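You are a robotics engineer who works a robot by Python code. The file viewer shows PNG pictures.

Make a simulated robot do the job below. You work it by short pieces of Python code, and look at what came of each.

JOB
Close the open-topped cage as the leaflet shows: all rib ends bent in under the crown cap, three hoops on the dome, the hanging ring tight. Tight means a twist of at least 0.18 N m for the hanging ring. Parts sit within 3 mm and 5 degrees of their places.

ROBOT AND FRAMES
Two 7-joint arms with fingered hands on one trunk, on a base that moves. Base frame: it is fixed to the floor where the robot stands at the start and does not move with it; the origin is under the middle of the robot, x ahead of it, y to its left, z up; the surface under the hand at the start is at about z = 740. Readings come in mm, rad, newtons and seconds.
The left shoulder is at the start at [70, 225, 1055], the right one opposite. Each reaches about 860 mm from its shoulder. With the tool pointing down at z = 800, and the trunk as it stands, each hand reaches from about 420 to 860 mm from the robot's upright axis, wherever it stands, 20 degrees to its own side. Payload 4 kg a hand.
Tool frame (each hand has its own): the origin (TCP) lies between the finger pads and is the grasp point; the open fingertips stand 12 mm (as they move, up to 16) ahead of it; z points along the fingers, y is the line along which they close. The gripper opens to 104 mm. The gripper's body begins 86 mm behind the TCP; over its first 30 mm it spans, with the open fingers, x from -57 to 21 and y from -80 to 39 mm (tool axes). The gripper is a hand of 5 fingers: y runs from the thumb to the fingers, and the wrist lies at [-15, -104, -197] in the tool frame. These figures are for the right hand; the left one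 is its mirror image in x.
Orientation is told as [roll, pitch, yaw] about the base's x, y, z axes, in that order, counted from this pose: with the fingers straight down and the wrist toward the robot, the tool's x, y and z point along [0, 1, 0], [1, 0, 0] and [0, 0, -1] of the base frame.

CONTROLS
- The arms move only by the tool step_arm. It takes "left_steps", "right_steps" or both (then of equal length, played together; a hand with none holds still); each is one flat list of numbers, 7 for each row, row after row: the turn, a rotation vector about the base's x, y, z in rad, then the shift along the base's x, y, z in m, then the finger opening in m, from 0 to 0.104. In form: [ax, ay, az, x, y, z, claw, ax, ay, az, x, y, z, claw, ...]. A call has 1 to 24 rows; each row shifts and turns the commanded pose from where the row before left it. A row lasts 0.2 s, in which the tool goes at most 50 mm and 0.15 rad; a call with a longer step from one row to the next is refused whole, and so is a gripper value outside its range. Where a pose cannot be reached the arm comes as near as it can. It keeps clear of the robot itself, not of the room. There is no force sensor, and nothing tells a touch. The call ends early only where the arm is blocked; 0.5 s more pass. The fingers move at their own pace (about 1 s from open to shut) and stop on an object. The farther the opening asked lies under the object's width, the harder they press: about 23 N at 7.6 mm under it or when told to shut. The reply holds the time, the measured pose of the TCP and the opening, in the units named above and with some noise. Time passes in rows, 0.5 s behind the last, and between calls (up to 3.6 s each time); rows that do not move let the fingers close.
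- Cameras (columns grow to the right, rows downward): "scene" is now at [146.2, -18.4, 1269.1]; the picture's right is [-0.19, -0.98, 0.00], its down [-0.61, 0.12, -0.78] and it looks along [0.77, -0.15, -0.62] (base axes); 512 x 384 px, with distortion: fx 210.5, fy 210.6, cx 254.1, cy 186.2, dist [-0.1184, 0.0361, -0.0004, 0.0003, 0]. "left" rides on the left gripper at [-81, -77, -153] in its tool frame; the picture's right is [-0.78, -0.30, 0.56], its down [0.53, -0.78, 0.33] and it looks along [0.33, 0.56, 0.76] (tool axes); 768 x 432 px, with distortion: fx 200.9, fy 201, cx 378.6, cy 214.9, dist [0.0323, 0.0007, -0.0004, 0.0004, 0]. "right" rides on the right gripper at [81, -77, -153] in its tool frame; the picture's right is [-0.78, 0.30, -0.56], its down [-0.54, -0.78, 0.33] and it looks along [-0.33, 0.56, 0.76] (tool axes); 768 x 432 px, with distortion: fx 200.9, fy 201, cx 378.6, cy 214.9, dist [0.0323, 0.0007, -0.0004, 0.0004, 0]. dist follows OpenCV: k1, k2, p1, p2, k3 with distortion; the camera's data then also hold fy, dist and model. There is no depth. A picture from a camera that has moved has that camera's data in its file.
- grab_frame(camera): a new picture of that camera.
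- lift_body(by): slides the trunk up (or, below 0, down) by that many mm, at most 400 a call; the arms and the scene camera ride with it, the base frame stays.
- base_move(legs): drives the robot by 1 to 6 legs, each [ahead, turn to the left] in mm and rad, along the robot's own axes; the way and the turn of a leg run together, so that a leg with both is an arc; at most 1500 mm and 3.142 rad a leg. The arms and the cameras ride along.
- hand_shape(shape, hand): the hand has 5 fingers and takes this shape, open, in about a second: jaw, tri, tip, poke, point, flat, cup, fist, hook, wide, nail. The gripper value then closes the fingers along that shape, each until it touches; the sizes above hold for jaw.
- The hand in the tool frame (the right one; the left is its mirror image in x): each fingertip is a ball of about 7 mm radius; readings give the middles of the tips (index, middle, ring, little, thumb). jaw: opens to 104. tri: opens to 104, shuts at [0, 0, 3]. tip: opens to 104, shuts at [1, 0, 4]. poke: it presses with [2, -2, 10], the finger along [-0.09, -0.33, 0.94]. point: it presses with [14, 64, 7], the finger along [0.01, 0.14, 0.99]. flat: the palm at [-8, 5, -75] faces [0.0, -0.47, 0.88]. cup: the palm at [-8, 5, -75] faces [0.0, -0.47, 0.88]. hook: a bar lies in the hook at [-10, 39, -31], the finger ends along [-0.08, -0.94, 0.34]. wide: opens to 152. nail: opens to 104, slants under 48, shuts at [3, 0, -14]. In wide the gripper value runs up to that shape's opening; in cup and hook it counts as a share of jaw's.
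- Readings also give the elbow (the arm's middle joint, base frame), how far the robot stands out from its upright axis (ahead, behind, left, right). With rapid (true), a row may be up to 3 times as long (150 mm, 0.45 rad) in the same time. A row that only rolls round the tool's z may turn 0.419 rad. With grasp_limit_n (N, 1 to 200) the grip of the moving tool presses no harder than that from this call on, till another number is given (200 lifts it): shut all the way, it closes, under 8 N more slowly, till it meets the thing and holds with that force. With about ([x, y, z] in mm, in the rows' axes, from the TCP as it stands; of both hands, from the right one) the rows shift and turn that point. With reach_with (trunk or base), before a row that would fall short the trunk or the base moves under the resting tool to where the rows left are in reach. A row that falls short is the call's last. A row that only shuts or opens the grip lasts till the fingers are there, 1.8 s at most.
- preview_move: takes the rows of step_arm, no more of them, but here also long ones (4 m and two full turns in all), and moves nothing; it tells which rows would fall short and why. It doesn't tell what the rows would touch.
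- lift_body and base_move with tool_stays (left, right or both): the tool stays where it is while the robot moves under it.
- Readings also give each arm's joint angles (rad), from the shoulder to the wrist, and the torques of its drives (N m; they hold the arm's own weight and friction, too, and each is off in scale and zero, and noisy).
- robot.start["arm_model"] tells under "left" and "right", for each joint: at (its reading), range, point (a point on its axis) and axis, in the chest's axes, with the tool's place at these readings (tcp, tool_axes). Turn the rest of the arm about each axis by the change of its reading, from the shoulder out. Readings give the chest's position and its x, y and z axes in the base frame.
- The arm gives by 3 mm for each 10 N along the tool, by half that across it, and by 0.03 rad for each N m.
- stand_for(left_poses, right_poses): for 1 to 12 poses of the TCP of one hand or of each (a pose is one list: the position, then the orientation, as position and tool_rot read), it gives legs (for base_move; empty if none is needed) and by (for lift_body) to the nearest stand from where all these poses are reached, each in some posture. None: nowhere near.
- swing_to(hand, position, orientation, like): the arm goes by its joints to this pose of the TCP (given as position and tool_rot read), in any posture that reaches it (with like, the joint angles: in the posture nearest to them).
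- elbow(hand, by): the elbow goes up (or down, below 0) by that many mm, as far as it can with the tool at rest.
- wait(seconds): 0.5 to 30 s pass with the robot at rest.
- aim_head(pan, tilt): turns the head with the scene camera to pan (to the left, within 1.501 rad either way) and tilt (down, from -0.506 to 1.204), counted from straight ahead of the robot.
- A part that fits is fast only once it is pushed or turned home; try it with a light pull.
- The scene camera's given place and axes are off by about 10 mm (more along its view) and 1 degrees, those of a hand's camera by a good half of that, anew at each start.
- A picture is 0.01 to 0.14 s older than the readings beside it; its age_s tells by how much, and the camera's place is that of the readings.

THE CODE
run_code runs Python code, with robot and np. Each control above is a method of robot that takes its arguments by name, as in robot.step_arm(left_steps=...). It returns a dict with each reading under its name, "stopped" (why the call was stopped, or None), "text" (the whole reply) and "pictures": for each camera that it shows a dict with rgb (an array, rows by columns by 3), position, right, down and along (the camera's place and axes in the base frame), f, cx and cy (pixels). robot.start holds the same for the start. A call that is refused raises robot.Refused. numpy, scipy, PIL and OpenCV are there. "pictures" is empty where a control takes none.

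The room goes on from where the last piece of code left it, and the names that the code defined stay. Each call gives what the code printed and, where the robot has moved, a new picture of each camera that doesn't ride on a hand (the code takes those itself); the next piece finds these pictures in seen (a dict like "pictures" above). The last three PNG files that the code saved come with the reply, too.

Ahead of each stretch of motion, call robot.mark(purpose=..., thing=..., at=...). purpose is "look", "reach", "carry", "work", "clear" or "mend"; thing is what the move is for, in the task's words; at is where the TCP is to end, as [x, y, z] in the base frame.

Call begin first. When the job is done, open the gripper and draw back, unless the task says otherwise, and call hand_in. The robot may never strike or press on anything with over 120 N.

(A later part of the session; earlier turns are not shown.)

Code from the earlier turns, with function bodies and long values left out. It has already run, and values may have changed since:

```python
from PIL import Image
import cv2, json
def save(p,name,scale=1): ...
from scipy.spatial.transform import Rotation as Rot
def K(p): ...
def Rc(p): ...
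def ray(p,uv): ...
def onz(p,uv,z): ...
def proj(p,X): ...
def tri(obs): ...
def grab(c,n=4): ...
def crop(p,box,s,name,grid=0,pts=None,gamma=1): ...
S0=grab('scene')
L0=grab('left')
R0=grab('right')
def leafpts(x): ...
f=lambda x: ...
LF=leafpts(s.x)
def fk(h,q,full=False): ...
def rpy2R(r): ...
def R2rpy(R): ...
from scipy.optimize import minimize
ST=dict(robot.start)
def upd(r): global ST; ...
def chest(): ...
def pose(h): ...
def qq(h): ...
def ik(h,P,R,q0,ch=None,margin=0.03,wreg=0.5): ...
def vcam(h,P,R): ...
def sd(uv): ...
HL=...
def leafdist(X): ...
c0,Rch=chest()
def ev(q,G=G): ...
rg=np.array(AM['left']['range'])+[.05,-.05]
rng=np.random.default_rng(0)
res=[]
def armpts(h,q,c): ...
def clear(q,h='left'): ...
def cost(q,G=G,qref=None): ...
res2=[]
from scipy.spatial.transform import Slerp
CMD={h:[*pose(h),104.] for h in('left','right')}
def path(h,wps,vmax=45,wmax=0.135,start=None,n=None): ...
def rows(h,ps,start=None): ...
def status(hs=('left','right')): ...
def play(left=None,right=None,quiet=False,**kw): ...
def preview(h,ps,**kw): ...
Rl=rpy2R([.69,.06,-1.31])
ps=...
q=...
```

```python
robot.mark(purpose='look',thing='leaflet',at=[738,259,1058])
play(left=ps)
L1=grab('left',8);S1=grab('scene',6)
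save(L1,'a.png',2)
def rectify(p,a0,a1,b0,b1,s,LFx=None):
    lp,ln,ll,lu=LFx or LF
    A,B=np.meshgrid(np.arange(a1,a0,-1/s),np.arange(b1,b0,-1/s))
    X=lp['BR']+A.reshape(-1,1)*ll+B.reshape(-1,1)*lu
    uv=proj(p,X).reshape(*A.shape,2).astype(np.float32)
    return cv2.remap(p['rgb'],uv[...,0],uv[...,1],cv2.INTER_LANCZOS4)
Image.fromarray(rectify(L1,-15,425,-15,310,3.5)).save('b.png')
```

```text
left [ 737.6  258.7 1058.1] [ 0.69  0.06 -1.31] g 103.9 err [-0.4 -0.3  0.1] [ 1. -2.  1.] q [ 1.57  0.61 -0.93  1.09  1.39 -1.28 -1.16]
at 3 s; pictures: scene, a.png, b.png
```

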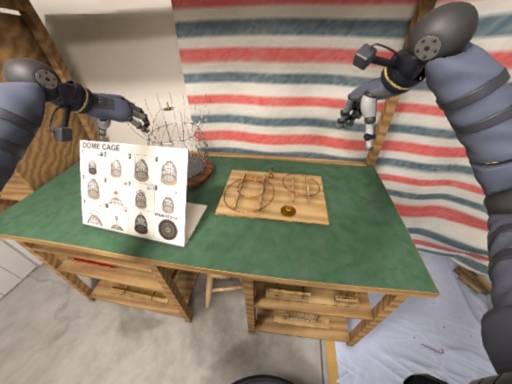

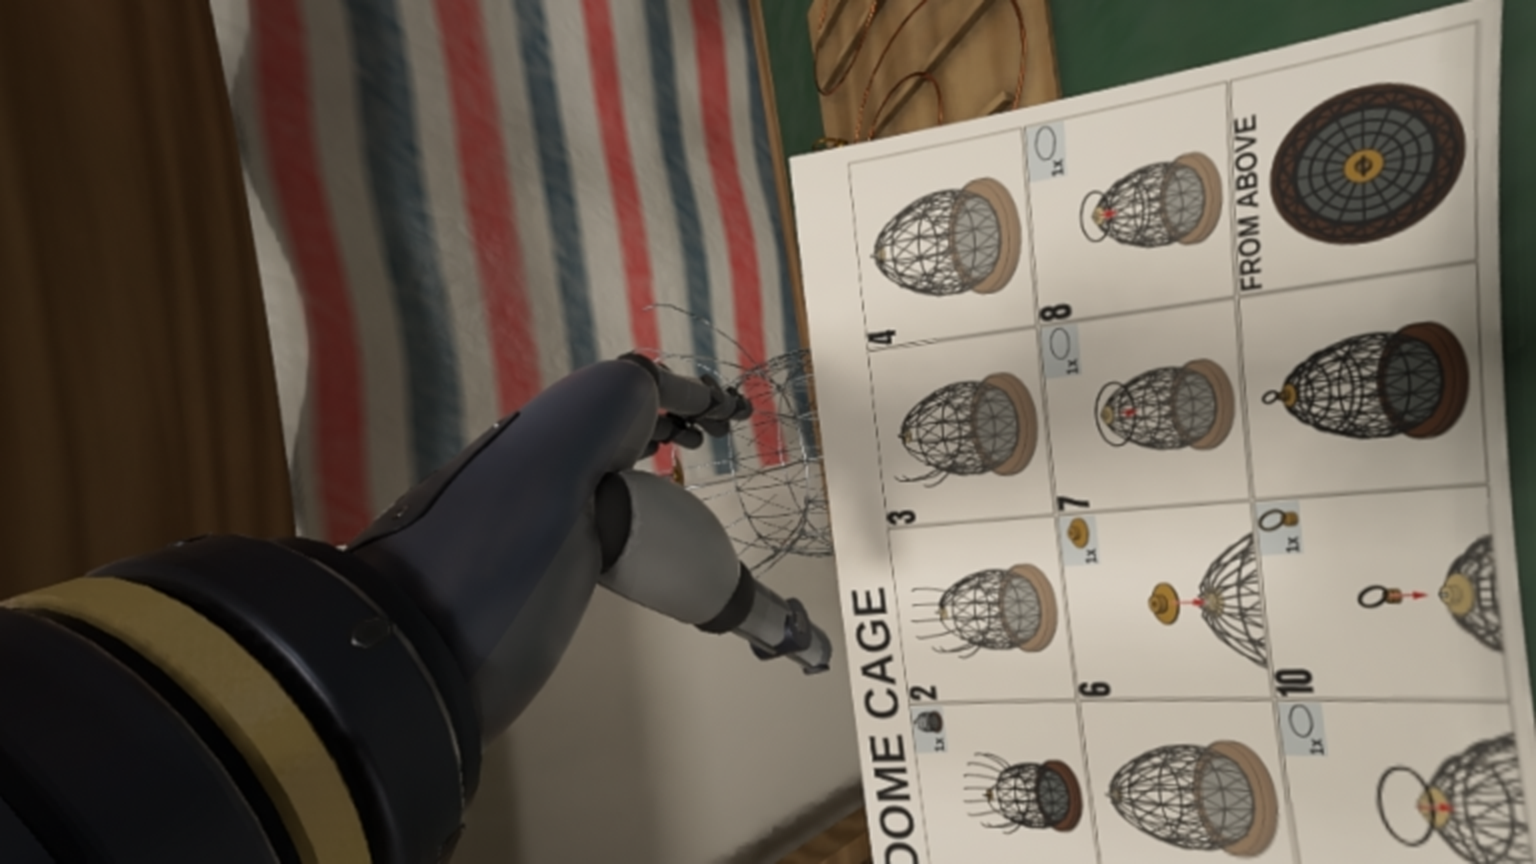

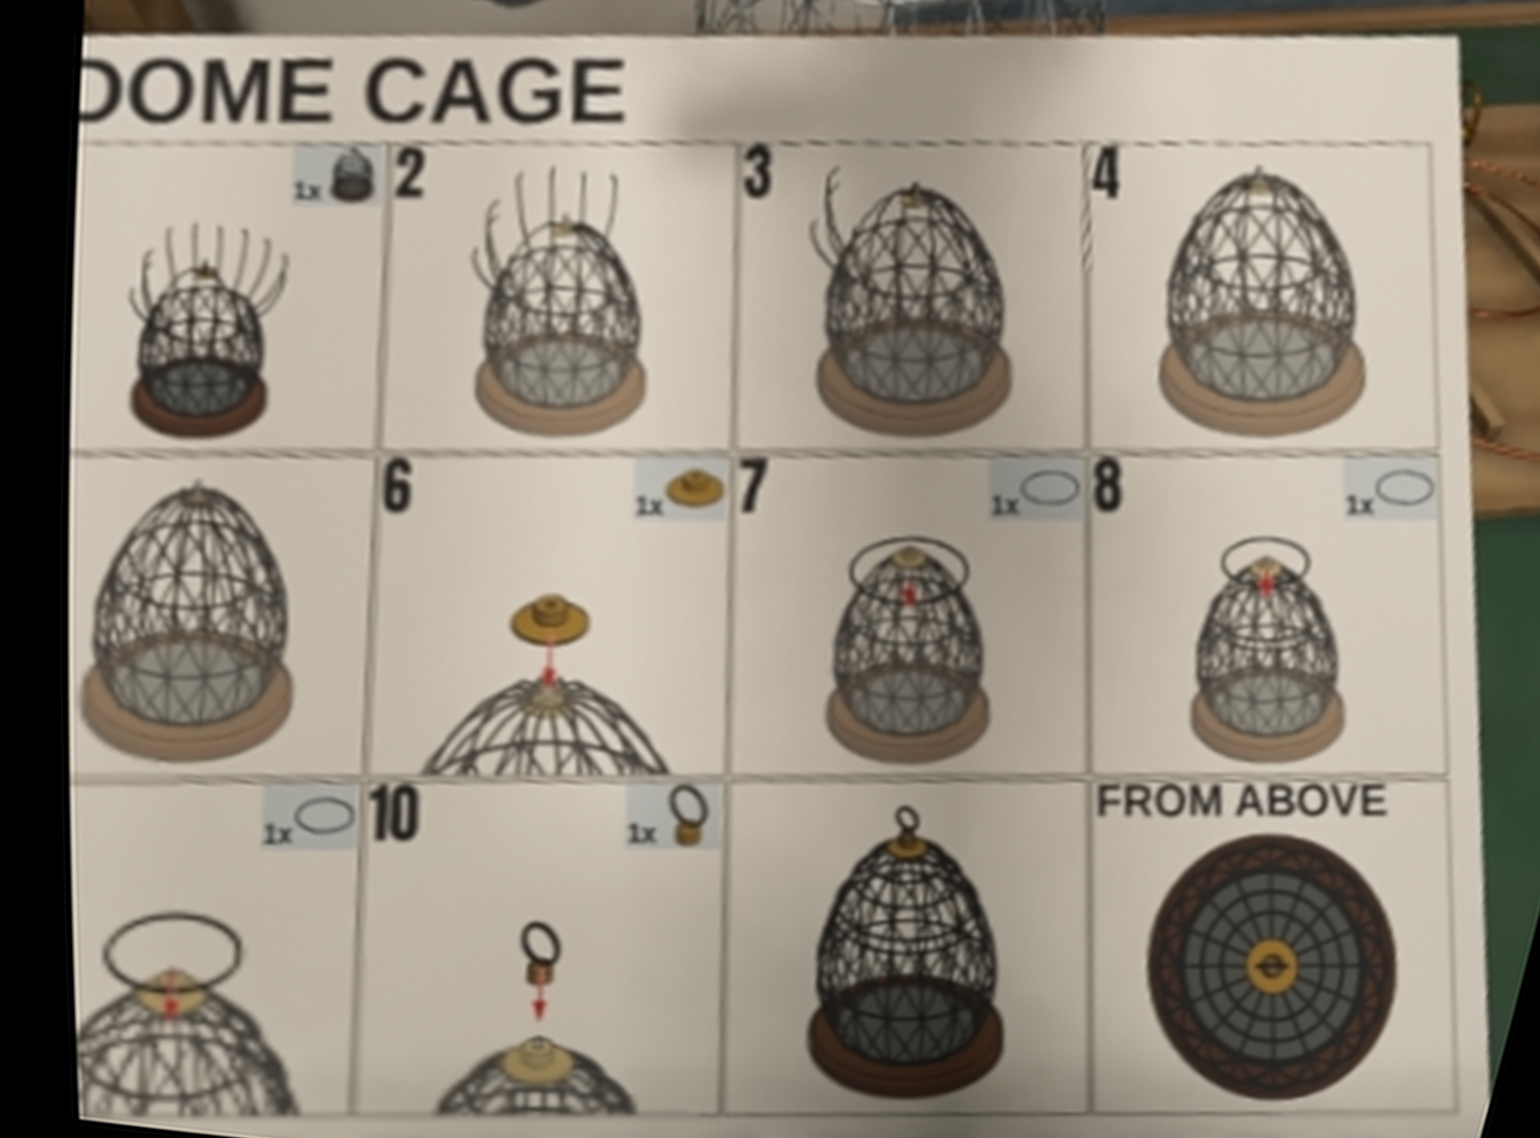

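```python
Image.fromarray(rectify(L1,100,410,172,272,5.5)).save('a.png')
Image.fromarray(rectify(L1,200,410,0,182,7)).save('b.png')
crop(S1,(115,80,225,195),10,'c.png',10)
```

```text
at 3 s; pictures: a.png, b.png, c.png
```

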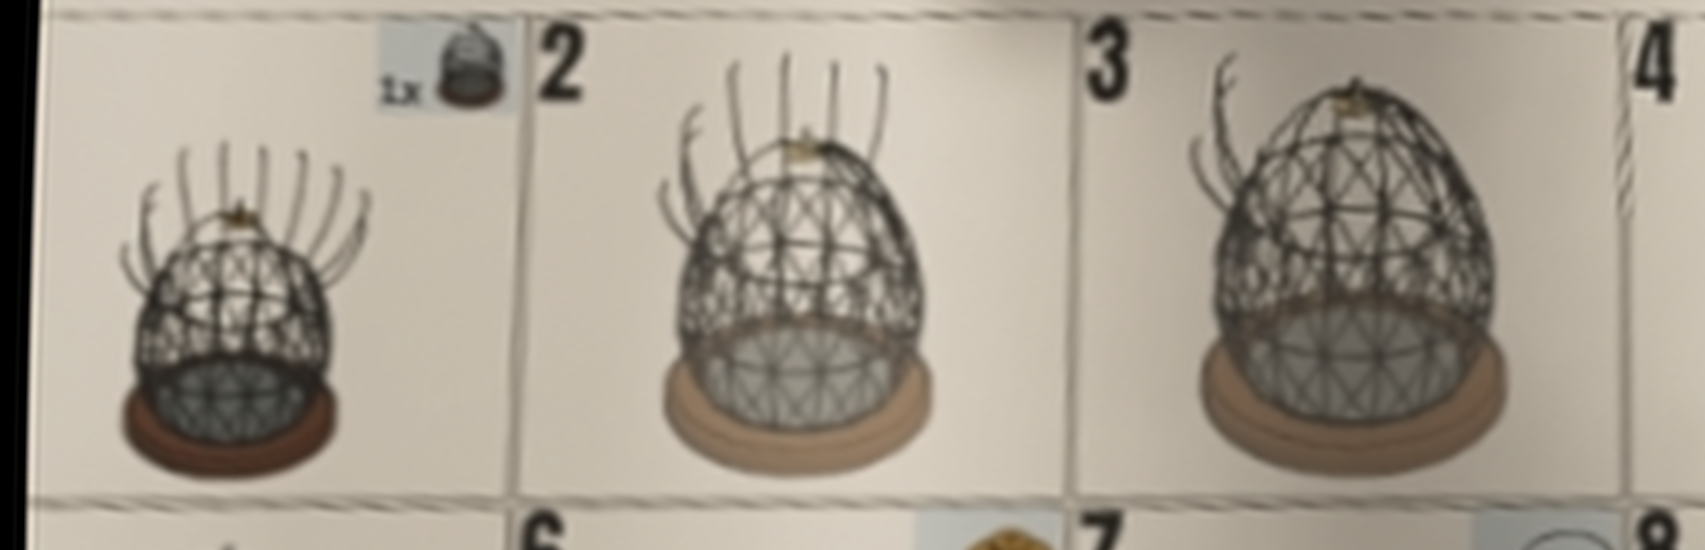

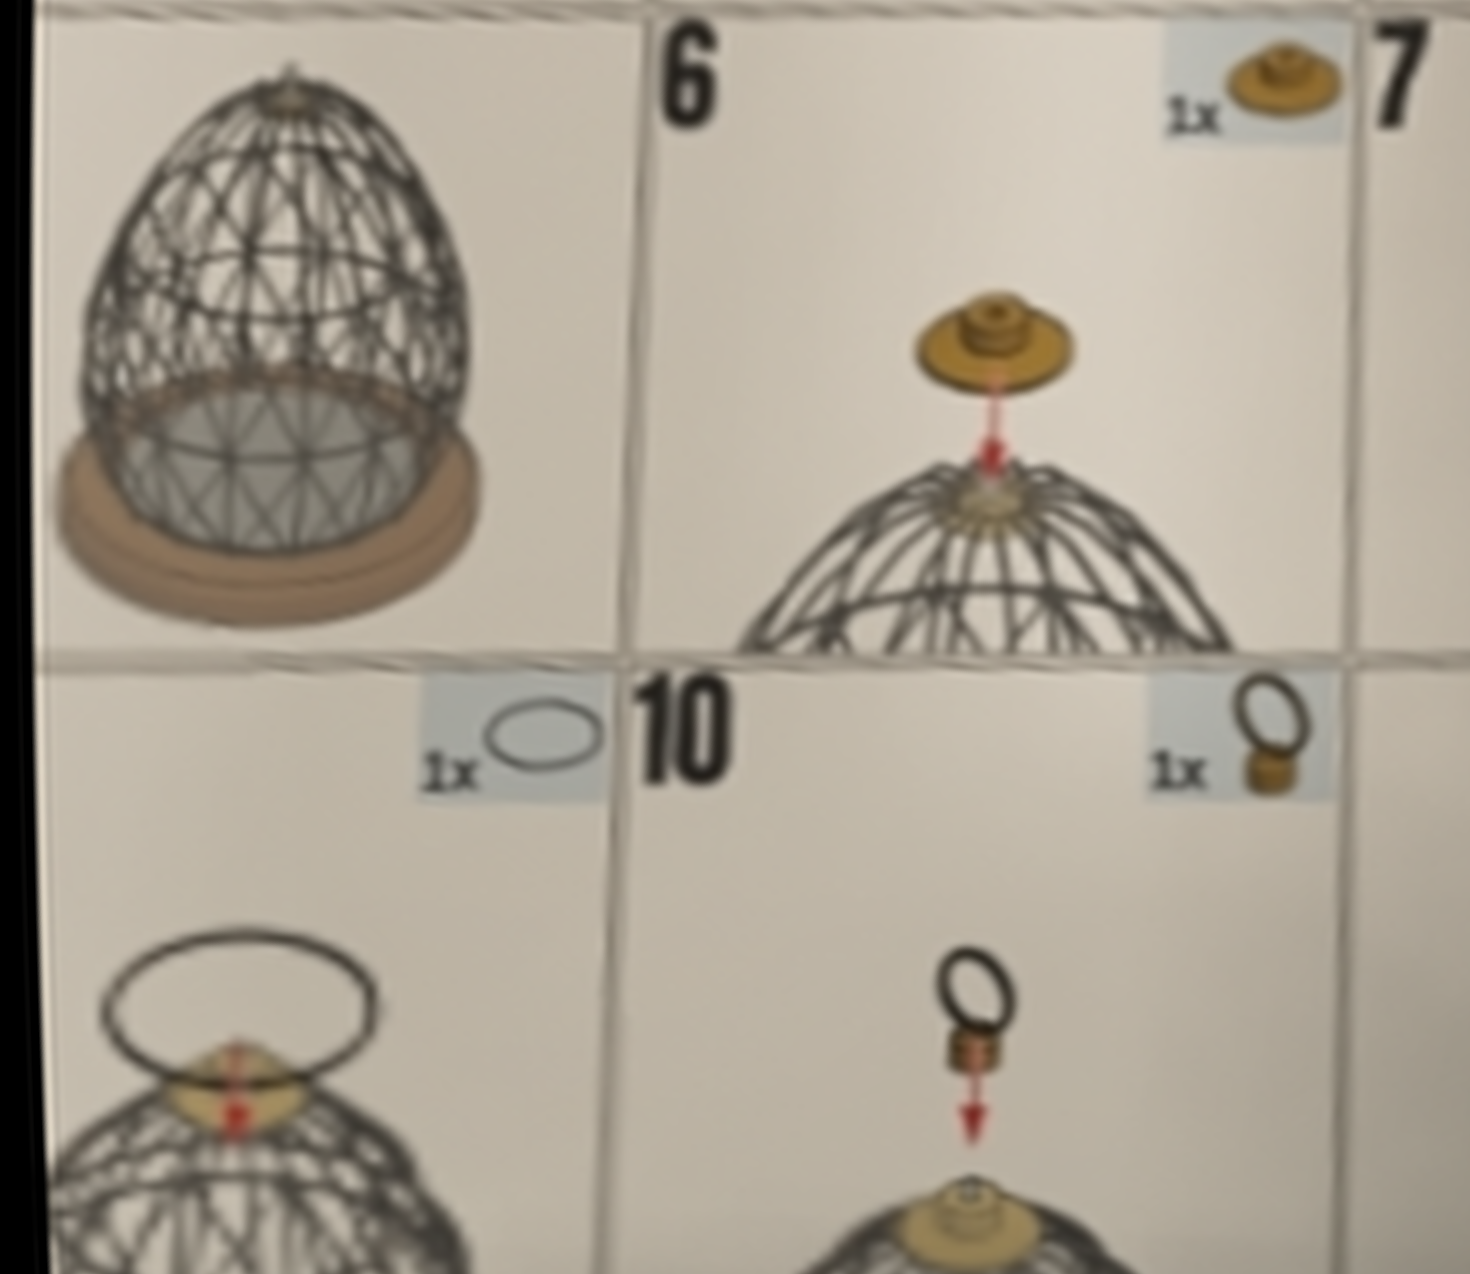

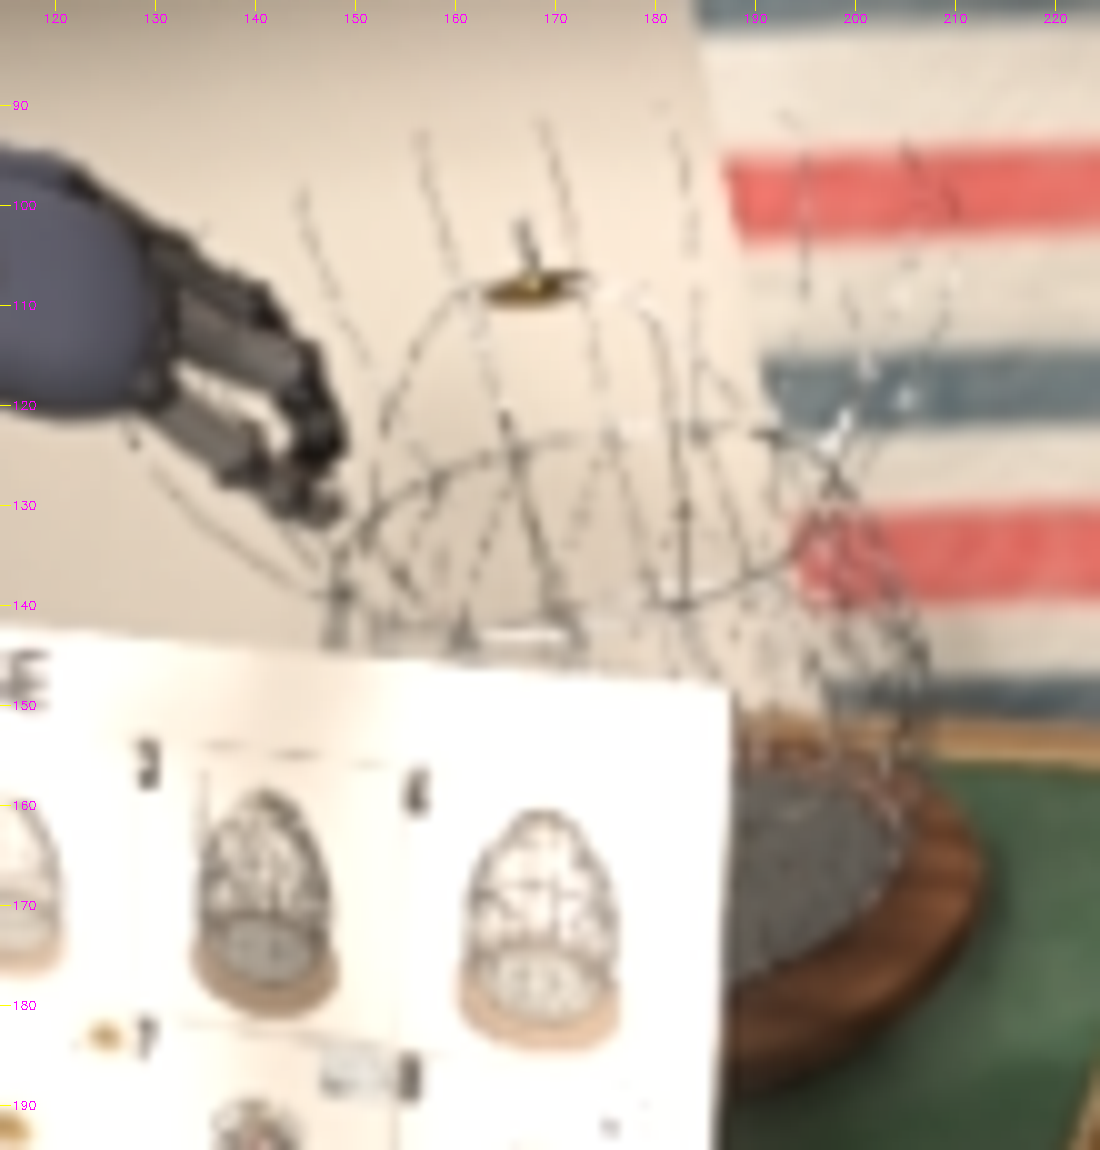

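```python
for z in (100,200,300):
    print(z,'L',[onz(L0,(u/2,v/2),z)[:2].round() for u,v in [(1078,860),(1070,770),(1090,700),(1150,662),(1230,660),(1350,690),(1450,730),(1530,765)]])
    print(z,'R',[onz(R0,(u/2,v/2),z)[:2].round() for u,v in [(0,682),(100,662),(200,675),(270,710),(300,770),(290,850)]])
    print(z,'S',[onz(S0,(u/3,v/3),z)[:2].round() for u,v in [(692,1150),(790,1124),(885,1150)]])
print('edge S',[onz(S0,(u/3,v/3),740)[:2].round() for u,v in [(0,702),(300,752),(600,800),(900,838),(1315,878)]])
print('edge L',[onz(L0,(u/2,v/2),740)[:2].round() for u,v in [(740,548),(1100,505),(1530,460)]])
print('edge R',[onz(R0,(u/2,v/2),740)[:2].round() for u,v in [(0,437),(250,640),(512,862)]])
print('back S',[onz(S0,(u/3,v/3),740)[:2].round() for u,v in [(640,468),(850,479),(1100,497)]])
print('back R',[onz(R0,(u/2,v/2),740)[:2].round() for u,v in [(545,82),(700,290),(862,485)]])
print('back L',[onz(L0,(u/2,v/2),740)[:2].round() for u,v in [(790,188),(930,95),(1070,3)]])
print('legs S',[onz(S0,(u/3,v/3),0)[:2].round() for u,v in [(275,900),(567,965),(755,995),(1050,1035),(622,922)]])
crop(L1,(300,130,430,300),8,'a.png',10,gamma=.7)
R1=grab('right');crop(R1,(110,0,400,290),4,'b.png',20)
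```

```text
100 L [array([ 59., 277.]), array([161., 212.]), array([242., 117.]), array([270.,  -0.]), array([247., -95.]), array([ 185., -183.]), array([ 131., -229.]), array([  93., -257.])]
100 R [array([218., 173.]), array([256., 116.]), array([265.,  14.]), array([242., -93.]), array([ 182., -185.]), array([  98., -245.])]
100 S [array([281.,  58.]), array([285., -86.]), array([ 229., -212.])]
200 L [array([ 89., 257.]), array([182., 199.]), array([255., 113.]), array([280.,   6.]), array([259., -80.]), array([ 203., -159.]), array([ 154., -201.]), array([ 120., -226.])]
200 R [array([239., 137.]), array([273.,  85.]), array([281.,  -8.]), array([ 261., -106.]), array([ 206., -190.]), array([ 129., -244.])]
200 S [array([270.,  51.]), array([273., -80.]), array([ 222., -195.])]
300 L [array([119., 238.]), array([202., 186.]), array([268., 109.]), array([291.,  13.]), array([272., -65.]), array([ 222., -136.]), array([ 178., -173.]), array([ 146., -196.])]
300 R [array([259., 101.]), array([290.,  54.]), array([297., -30.]), array([ 279., -118.]), array([ 229., -194.]), array([ 160., -243.])]
300 S [array([258.,  45.]), array([261., -74.]), array([ 215., -179.])]
edge S [array([704., 753.]), array([576., 380.]), array([475.,  72.]), array([ 388., -188.]), array([ 270., -532.])]
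edge L [array([561., 346.]), array([439.,  -2.]), array([ 380., -173.])]
edge R [array([461.,  48.]), array([ 393., -133.]), array([ 306., -385.])]
back S [array([1073.,   11.]), array([ 974., -320.]), array([ 853., -701.])]
back R [array([1131.,   94.]), array([ 985., -263.]), array([ 845., -692.])]
back L [array([1098.,   39.]), array([1024., -184.]), array([ 968., -335.])]
legs S [array([807., 861.]), array([599., 262.]), array([491., -71.]), array([ 322., -557.]), array([662., 158.])]
at 3 s; pictures: a.png, b.png
```

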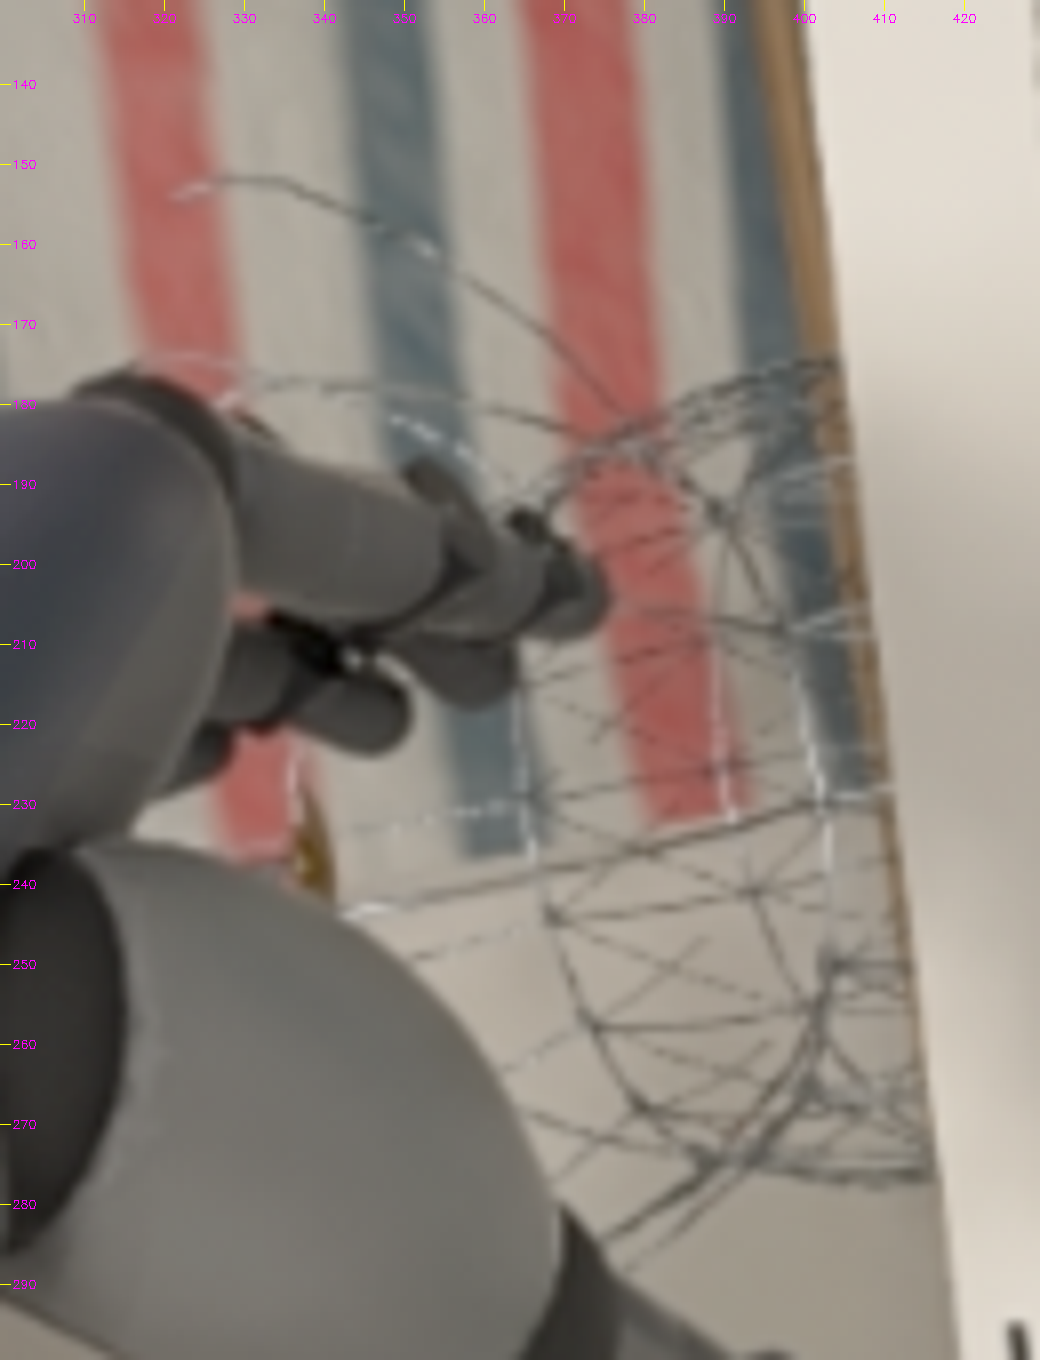

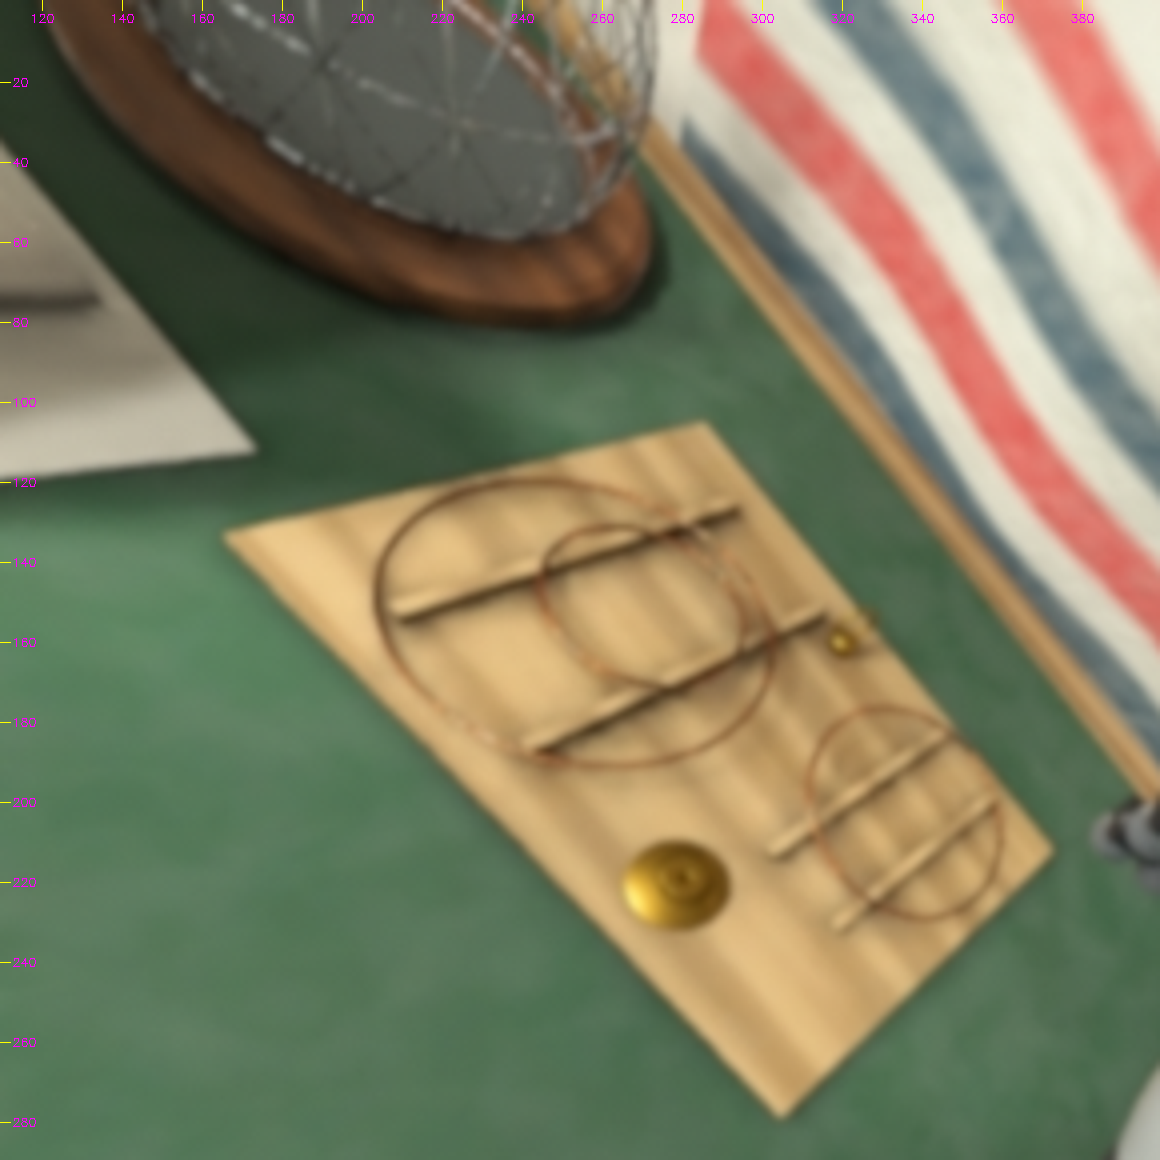

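```python
TN=np.array([.948,-.318,0]);TN/=np.linalg.norm(TN);TL=np.array([-TN[1],TN[0],0]);TO=np.array([269,-533,0.])
def tb(X): X=np.array(X,float);return np.stack([(X-TO)@TN,(X-TO)@TL,X[...,2]],-1)
def wd(u,v,z): return TO+u*TN+v*TL+np.array([0,0,z])
Rz=lambda a:Rot.from_euler('z',a).as_matrix()
hd=-.324;cN=wd(-235,780,1255);chN=(cN,Rz(hd));print(cN)
print('tarp edge',[tb(tri([(S0,a),(L1,b)])[0]) for a,b in [((186.5,95.3),(325.5,237)),((188.5,104),(340,236)),((193.5,131),(378,232.5)),((195,139.5),(393,231.5))]])
print('hub',tri([(S0,(167.8,108.3)),(L1,(338,238)),(L0,(303,55))]),tri([(L1,(338,238)),(L0,(303,55))]))
CC=np.array([985,178.])
th=np.arange(12)*np.pi/6
GC=np.vstack([np.c_[CC[0]+140*np.cos(th),CC[1]+140*np.sin(th),th*0+1080],np.c_[CC[0]+105*np.cos(th),CC[1]+105*np.sin(th),th*0+910],[[*CC,1040]]])
def armW(h,q,ch):
    X,r=armpts(h,q,np.zeros(3));return X@ch[1].T+ch[0],r
def clearW(h,q,ch):
    X,r=armW(h,q,ch)
    dc=np.hypot(np.maximum(np.hypot(X[:,0]-CC[0],X[:,1]-CC[1])-150,0),np.maximum(X[:,2]-1090,0))
    return np.r_[np.abs(leafdist(X))-r,X[:,2]-740-r,dc-r,620-tb(X)[:,0]-r]
def fkW(h,q,ch):
    P,R=fk(h,q);return ch[1]@P+ch[0],ch[1]@R
def costv(q):
    P,R=fkW('left',q,chN);p=vcam('left',P,R);dep=(GC-p['position'])@p['along'];m=sd(proj(p,GC));c=clearW('left',q,chN)
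    return np.mean(np.log(np.linalg.norm(GC-p['position'],axis=1)))+1e-3*np.sum(np.minimum(m-8,0)**2)+3e-3*np.sum(np.minimum(c-50,0)**2)+1e-2*np.sum(np.minimum(dep-60,0)**2)+0.05*np.sum((q-qq('left'))**2)
res=[]
for i in range(14):
    q0=np.clip(qq('left')+rng.normal(size=7)*.5*(i>0),rg[:,0],rg[:,1])
    s=minimize(costv,q0,bounds=rg,method='SLSQP',options=dict(maxiter=150));res.append((s.fun,s.x))
res.sort(key=lambda a:a[0])
for fv,q in res[:8]:
    P_,R_=fkW('left',q,chN);print(round(fv,2),q,tb(P_),fk('left',q)[0],R2rpy(fk('left',q)[1]),clearW('left',q,chN).min().round(),tb(vcam('left',P_,R_)['position']))
```

```text
[ 294.26  281.24 1255.  ]
tarp edge [array([ 651.21,  887.66, 1025.2 ]), array([672.61, 894.05, 977.46]), array([712.11, 908.56, 823.61]), array([730.19, 917.11, 757.94])]
hub (array([ 988.55,  163.74, 1030.1 ]), [13.7, 7.1, 7.5]) (array([ 979.91,  167.86, 1038.14]), [0.9, 0.9])
5.66 [ 1.29  0.58 -0.9   1.28  1.53 -1.08 -1.36] [ 482.94  920.95 1153.63] [ 717.89  141.2  -101.37] [ 0.74 -0.04 -1.64] 50.0 [ 326.84 1011.32 1208.53]
5.69 [ 1.32  0.6  -0.95  1.35  1.5  -1.04 -1.19] [ 472.94  914.19 1158.35] [707.89 134.44 -96.65] [ 0.7  -0.07 -1.56] 53.0 [ 312.85  994.64 1217.06]
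5.87 [ 1.63  0.22 -1.42  0.23  2.39 -1.63 -2.44] [ 486.9   908.51 1153.49] [ 721.86  128.76 -101.51] [ 0.73 -0.04 -2.29] 50.0 [ 418.23 1074.74 1210.03]
5.91 [ 1.21  0.61 -0.68  0.42  1.68 -1.41 -0.69] [ 435.79 1141.27  992.92] [ 670.66  361.51 -262.08] [-0.55 -0.03 -0.47] 50.0 [ 366.63 1187.63 1162.08]
5.92 [ 1.26  0.54 -0.8   0.32  1.65 -1.38  0.09] [ 449.82 1109.97  989.07] [ 684.71  330.21 -265.93] [-0.85  0.46  0.02] 50.0 [ 450.94 1171.06 1167.43]
6.58 [-0.22  0.46 -0.71  2.32  1.96  0.03 -0.62] [  99.27  728.86 1077.44] [ 334.28  -51.02 -177.56] [-1.54 -0.48  0.14] 59.0 [ -28.71  861.47 1117.24]
38217536.51 [ 1.16  0.13 -0.87  0.77  1.01 -0.87 -0.98] [542.5  838.67 974.08] [ 777.48   58.94 -280.92] [ 0.51 -0.02 -1.2 ] -45.0 [ 379.41  860.79 1066.05]
102320588156.09 [ 1.71  0.49 -1.64  1.    1.38 -0.43 -0.85] [ 605.91  961.02 1211.58] [840.85 181.32 -43.42] [ 1.05 -0.09 -1.21] -30.0 [ 417.69  972.08 1211.24]
at 3 s; pictures: none, as the robot has not moved
```

```python
for uv in [(105,0),(125,130),(148,268),(0,130)]:
    o,d=ray(L1,uv);print(tb(o),d@TN,d@TL,d[2])
robot.mark(purpose='look',thing='cage',at=list(CMD['left'][0]))
r=upd(robot.aim_head(pan=0.35,tilt=0.2))
S2=grab('scene');save(S2,'a.png',3);print({k:v for k,v in S2.items() if k!='rgb'})
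```

```text
[  19.22  870.61 1129.1 ] 0.6996343835423922 -0.6397339952943166 0.3182014214770702
[  19.22  870.61 1129.1 ] 0.8376209431967957 -0.38462731458678423 0.3878826941123683
[  19.22  870.61 1129.1 ] 0.9103725229299434 0.027352926943925382 0.4128845926911899
[  19.22  870.61 1129.1 ] 0.7710747849203844 -0.3382712973615476 0.5394591786607384
{'position': array([ 151.6,   37.1, 1320.8]), 'right': array([ 0.34, -0.94, -0.  ]), 'down': array([-0.19, -0.07, -0.98]), 'along': array([ 0.92,  0.34, -0.2 ]), 'f': 210.5, 'cx': 254.1, 'cy': 186.2, 'fy': 210.6, 'dist': array([-0.12,  0.04, -0.  ,  0.  ,  0.  ]), 'model': 'radial', 'age_s': 0.036}
at 4 s; pictures: scene, a.png
```

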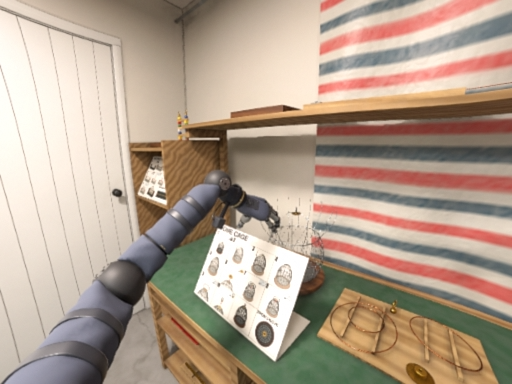

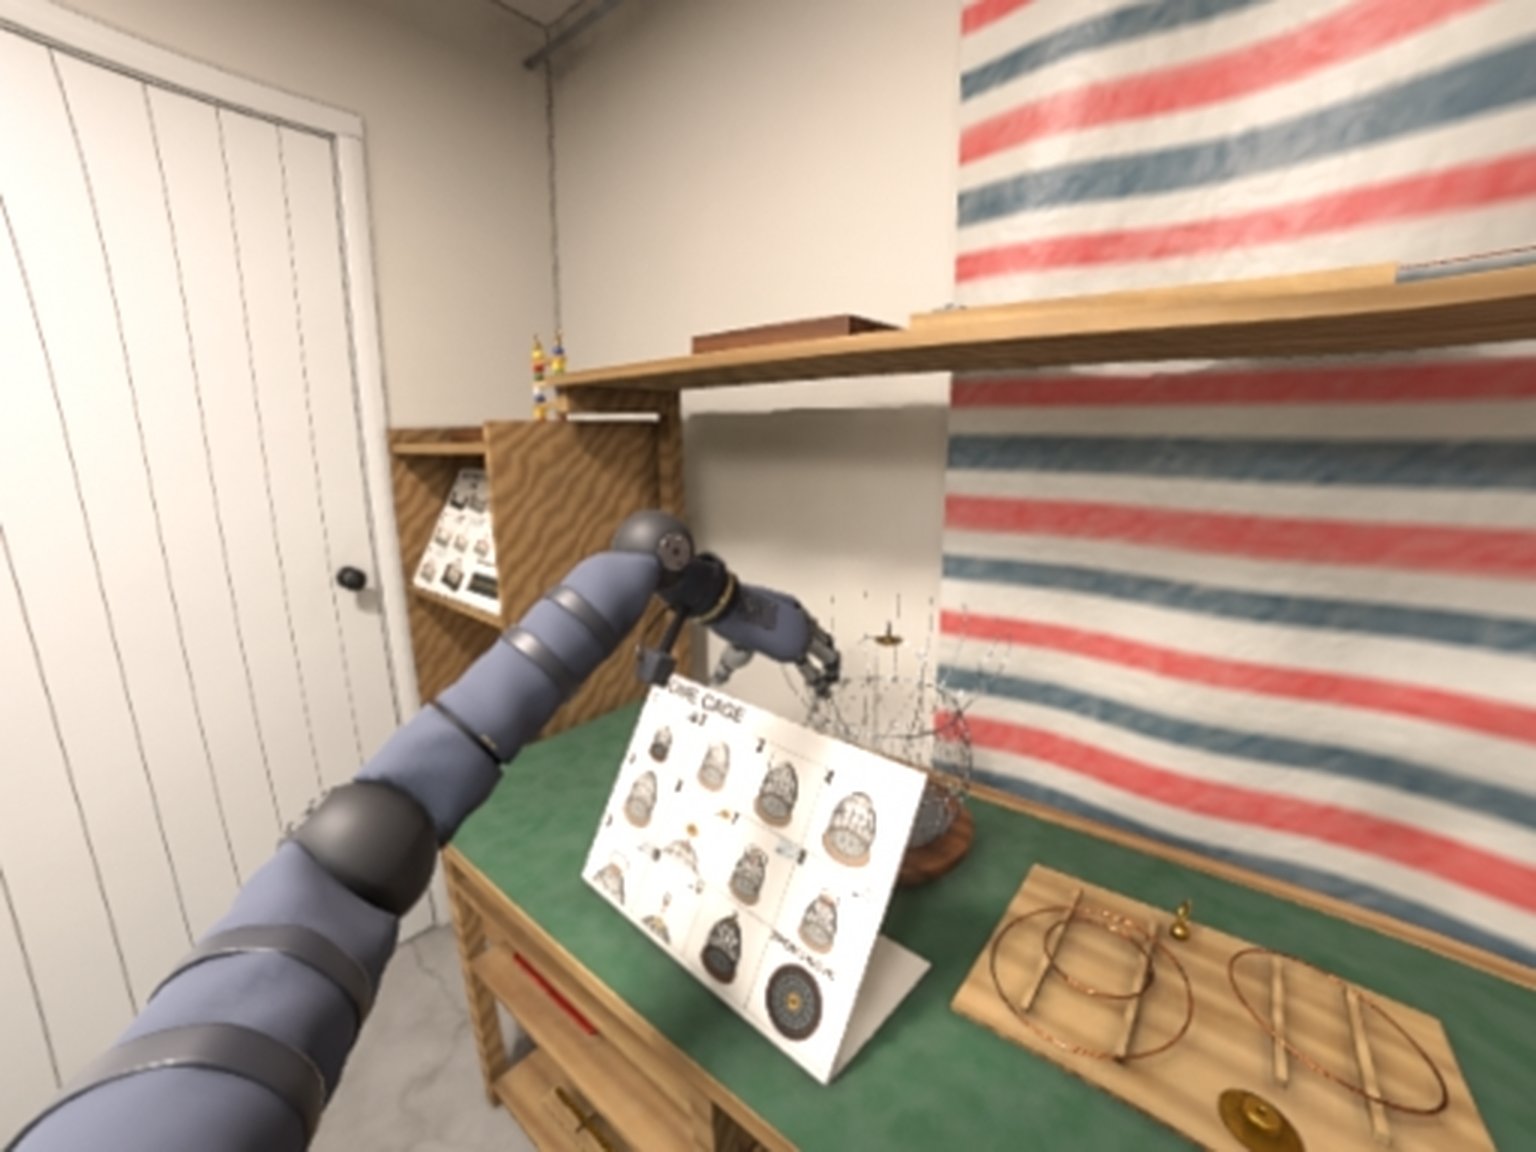

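```python
def onu(p,uv,u):
    o,d=ray(p,uv);t=(u-tb(o)[0])/(d@TN);return o+t*d
def onv(p,uv,v):
    o,d=ray(p,uv);t=(v-tb(o)[1])/(d@TL);return o+t*d
for u in (600,640,680,720): print(u,tb(onu(S2,(950/3,372/3),u)),tb(onu(S2,(1500/3,343/3),u)),tb(onu(L1,(125,130),u)),tb(onu(L1,(148,268),u)))
for z in (1390,1410,1430): print(z,tb(onz(S2,(950/3,345/3),z)),tb(onz(S2,(1500/3,303/3),z)),tb(onz(S2,(555/3,385/3),z)))
print('table left',tb(onz(S2,(445/3,845/3),740)),tb(onz(S2,(530/3,745/3),740)),tb(onz(S2,(640/3,705/3),740)))
print('cab',[tb(onv(S2,(488/3,425/3),v)) for v in (1500,1600)])
print('door floor',tb(onz(S2,(400/3,945/3),0)),tb(onz(S2,(440/3,925/3),0)))
print('hub',tri([(S2,(296.3,213)),(L1,(338,238)),(L0,(303,55))]))
```

```text
600 [ 600.    871.19 1406.48] [ 600.    312.34 1413.64] [ 600.    603.92 1398.05] [ 600.    888.06 1392.5 ]
640 [ 640.    887.68 1410.32] [ 640.    303.78 1417.8 ] [ 640.    585.56 1416.57] [ 640.    889.26 1410.65]
680 [ 680.    904.18 1414.16] [ 680.    295.23 1421.96] [ 680.    567.19 1435.09] [ 680.    890.47 1428.79]
720 [ 720.    920.67 1418.  ] [ 720.    286.68 1426.12] [ 720.    548.82 1453.62] [ 720.    891.67 1446.93]
1390 [ 206.46  709.79 1390.  ] [ 184.88  404.49 1390.  ] [ 253.15 1331.08 1390.  ]
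1410 [ 350.7  769.5 1410. ] [ 322.88  375.98 1410.  ] [ 410.88 1570.37 1410.  ]
1430 [ 494.95  829.22 1430.  ] [ 460.88  347.46 1430.  ] [ 568.61 1809.65 1430.  ]
table left [  20.29 1344.    740.  ] [ 271.7  1521.27  740.  ] [ 528.85 1500.27  740.  ]
cab [array([ 232.09, 1500.  , 1334.76]), array([ 284.73, 1600.  , 1336.16])]
door floor [ 137.01 2085.37    0.  ] [ 243.51 2076.6     0.  ]
hub (array([ 993.68,  164.1 , 1035.87]), [6.0, 0.3, 6.1])
at 4 s; pictures: none, as the robot has not moved
```

```python
def sync():
    for h in CMD: CMD[h][:2]=pose(h)
robot.mark(purpose='reach',thing='rib ends of the cage',at=list(wd(365,920,1195)))
r=upd(robot.lift_body(by=200));sync();print(r['stopped'],ST['chest position'])
c,Rch=chest()
pl=path('left',[(c+[580,150,-60],rpy2R([.72,-.05,-1.58]),104)])
pr=path('right',[(c+[470,-230,-75],rpy2R([0,-.25,.45]),104)],vmax=32)
print(preview('left',pl));print(preview('right',pr))
play(left=pl,right=pr);print(ST['stands out'],ST['robot x, y, heading'])
```

```text
None [0.9, -1.0, 1252.4]
every row is in reach
left fingertips at the last pose, as now bent (base frame): [[576.0, 92.0, 1191.0], [590.0, 92.0, 1201.0], [600.0, 92.0, 1216.0], [599.0, 96.0, 1240.0], [581.0, 209.0, 1189.0]]
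every row is in reach
right fingertips at the last pose, as now bent (base frame): [[518.0, -201.0, 1190.0], [527.0, -216.0, 1189.0], [533.0, -232.0, 1193.0], [534.0, -248.0, 1211.0], [419.0, -256.0, 1162.0]]
left [ 579.3  152.1 1193.6] [ 0.72 -0.06 -1.58] g 103.9 err [-1.6  3.1  1.2] [-6.  1.  3.] q [ 1.26  0.9  -0.87  1.91  1.49 -1.09 -0.88]
right [ 468.6 -228.1 1176.2] [-0.   -0.25  0.45] g 103.8 err [-2.3  2.9 -1.2] [-1. -4.  0.] q [ 1.1   1.29 -0.71  2.31 -1.84  1.18 -2.59]
[611.0, 270.0, 554.0, 614.0] [3.2, -1.6, 0.002]
at 9 s; pictures: scene
```

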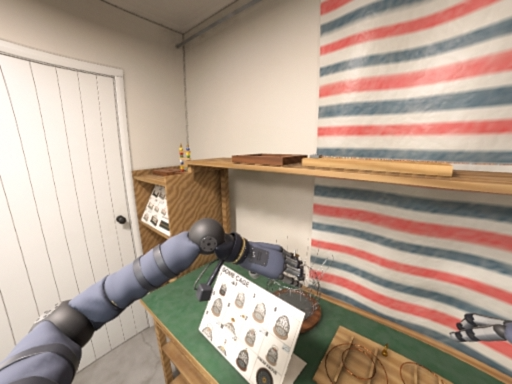

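```python
S3=grab('scene');L3=grab('left');R3=grab('right')
r=upd(robot.grab_frame(camera='scene'));status();print(ST['chest position'],ST['left_elbow'],ST['right_elbow'])
print('shelf front',[tb(onz(S3,uv,1432)) for uv in [(315,167),(450,179),(190,160)]],[tb(onz(S2,uv,1432)) for uv in [(317,111),(185,125)]])
def shelfd(X):
    T=tb(X);return np.hypot(np.maximum(360-T[:,0],0),np.maximum(np.maximum(1405-T[:,2],T[:,2]-1470),0))
def clearW(h,q,ch):
    X,r=armW(h,q,ch)
    dc=np.hypot(np.maximum(np.hypot(X[:,0]-CC[0],X[:,1]-CC[1])-150,0),np.maximum(X[:,2]-1090,0))
    return np.array([(np.abs(leafdist(X))-r).min(),(X[:,2]-740-r).min(),(dc-r).min(),(645-tb(X)[:,0]-r).min(),(shelfd(X)-r).min()])
a1=np.arctan2(281+1.6,294-3.2);d1=np.hypot(281+1.6,294-3.2)
tr=[(0,0,a) for a in np.linspace(0,a1,6)]+[(294*t,281*t,a1) for t in np.linspace(0,1,8)]+[(294,281,a) for a in np.linspace(a1,hd,12)]
for h in('left','right'): print(h,np.min([clearW(h,qq(h),(np.array([x,y,1255]),Rz(a))) for x,y,a in tr],0))
save(L3,'a.png',2);save(R3,'b.png',2)
```

```text
left [ 579.3  152.1 1193.6] [ 0.72 -0.06 -1.58] g 103.9 err [-1.6  3.1  1.2] [-6.  1.  3.] q [ 1.26  0.9  -0.87  1.91  1.49 -1.09 -0.88]
right [ 468.6 -228.1 1176.2] [-0.   -0.25  0.45] g 103.8 err [-2.3  2.9 -1.2] [-1. -4.  0.] q [ 1.1   1.29 -0.71  2.31 -1.84  1.18 -2.59]
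[1.2, 0.8, 1254.1] [283.2, 476.0, 1198.5] [168.5, -539.4, 1224.2]
shelf front [array([ 468.08,  815.99, 1432.  ]), array([ 449.33,  410.95, 1432.  ]), array([ 380.68, 1491.15, 1432.  ])] [array([ 413.81,  794.93, 1432.  ]), array([ 433.54, 1603.25, 1432.  ])]
left [176.9  401.87  89.83 269.86  91.39]
right [143.54 409.4   82.74 264.1   96.51]
at 9 s; pictures: a.png, b.png
```

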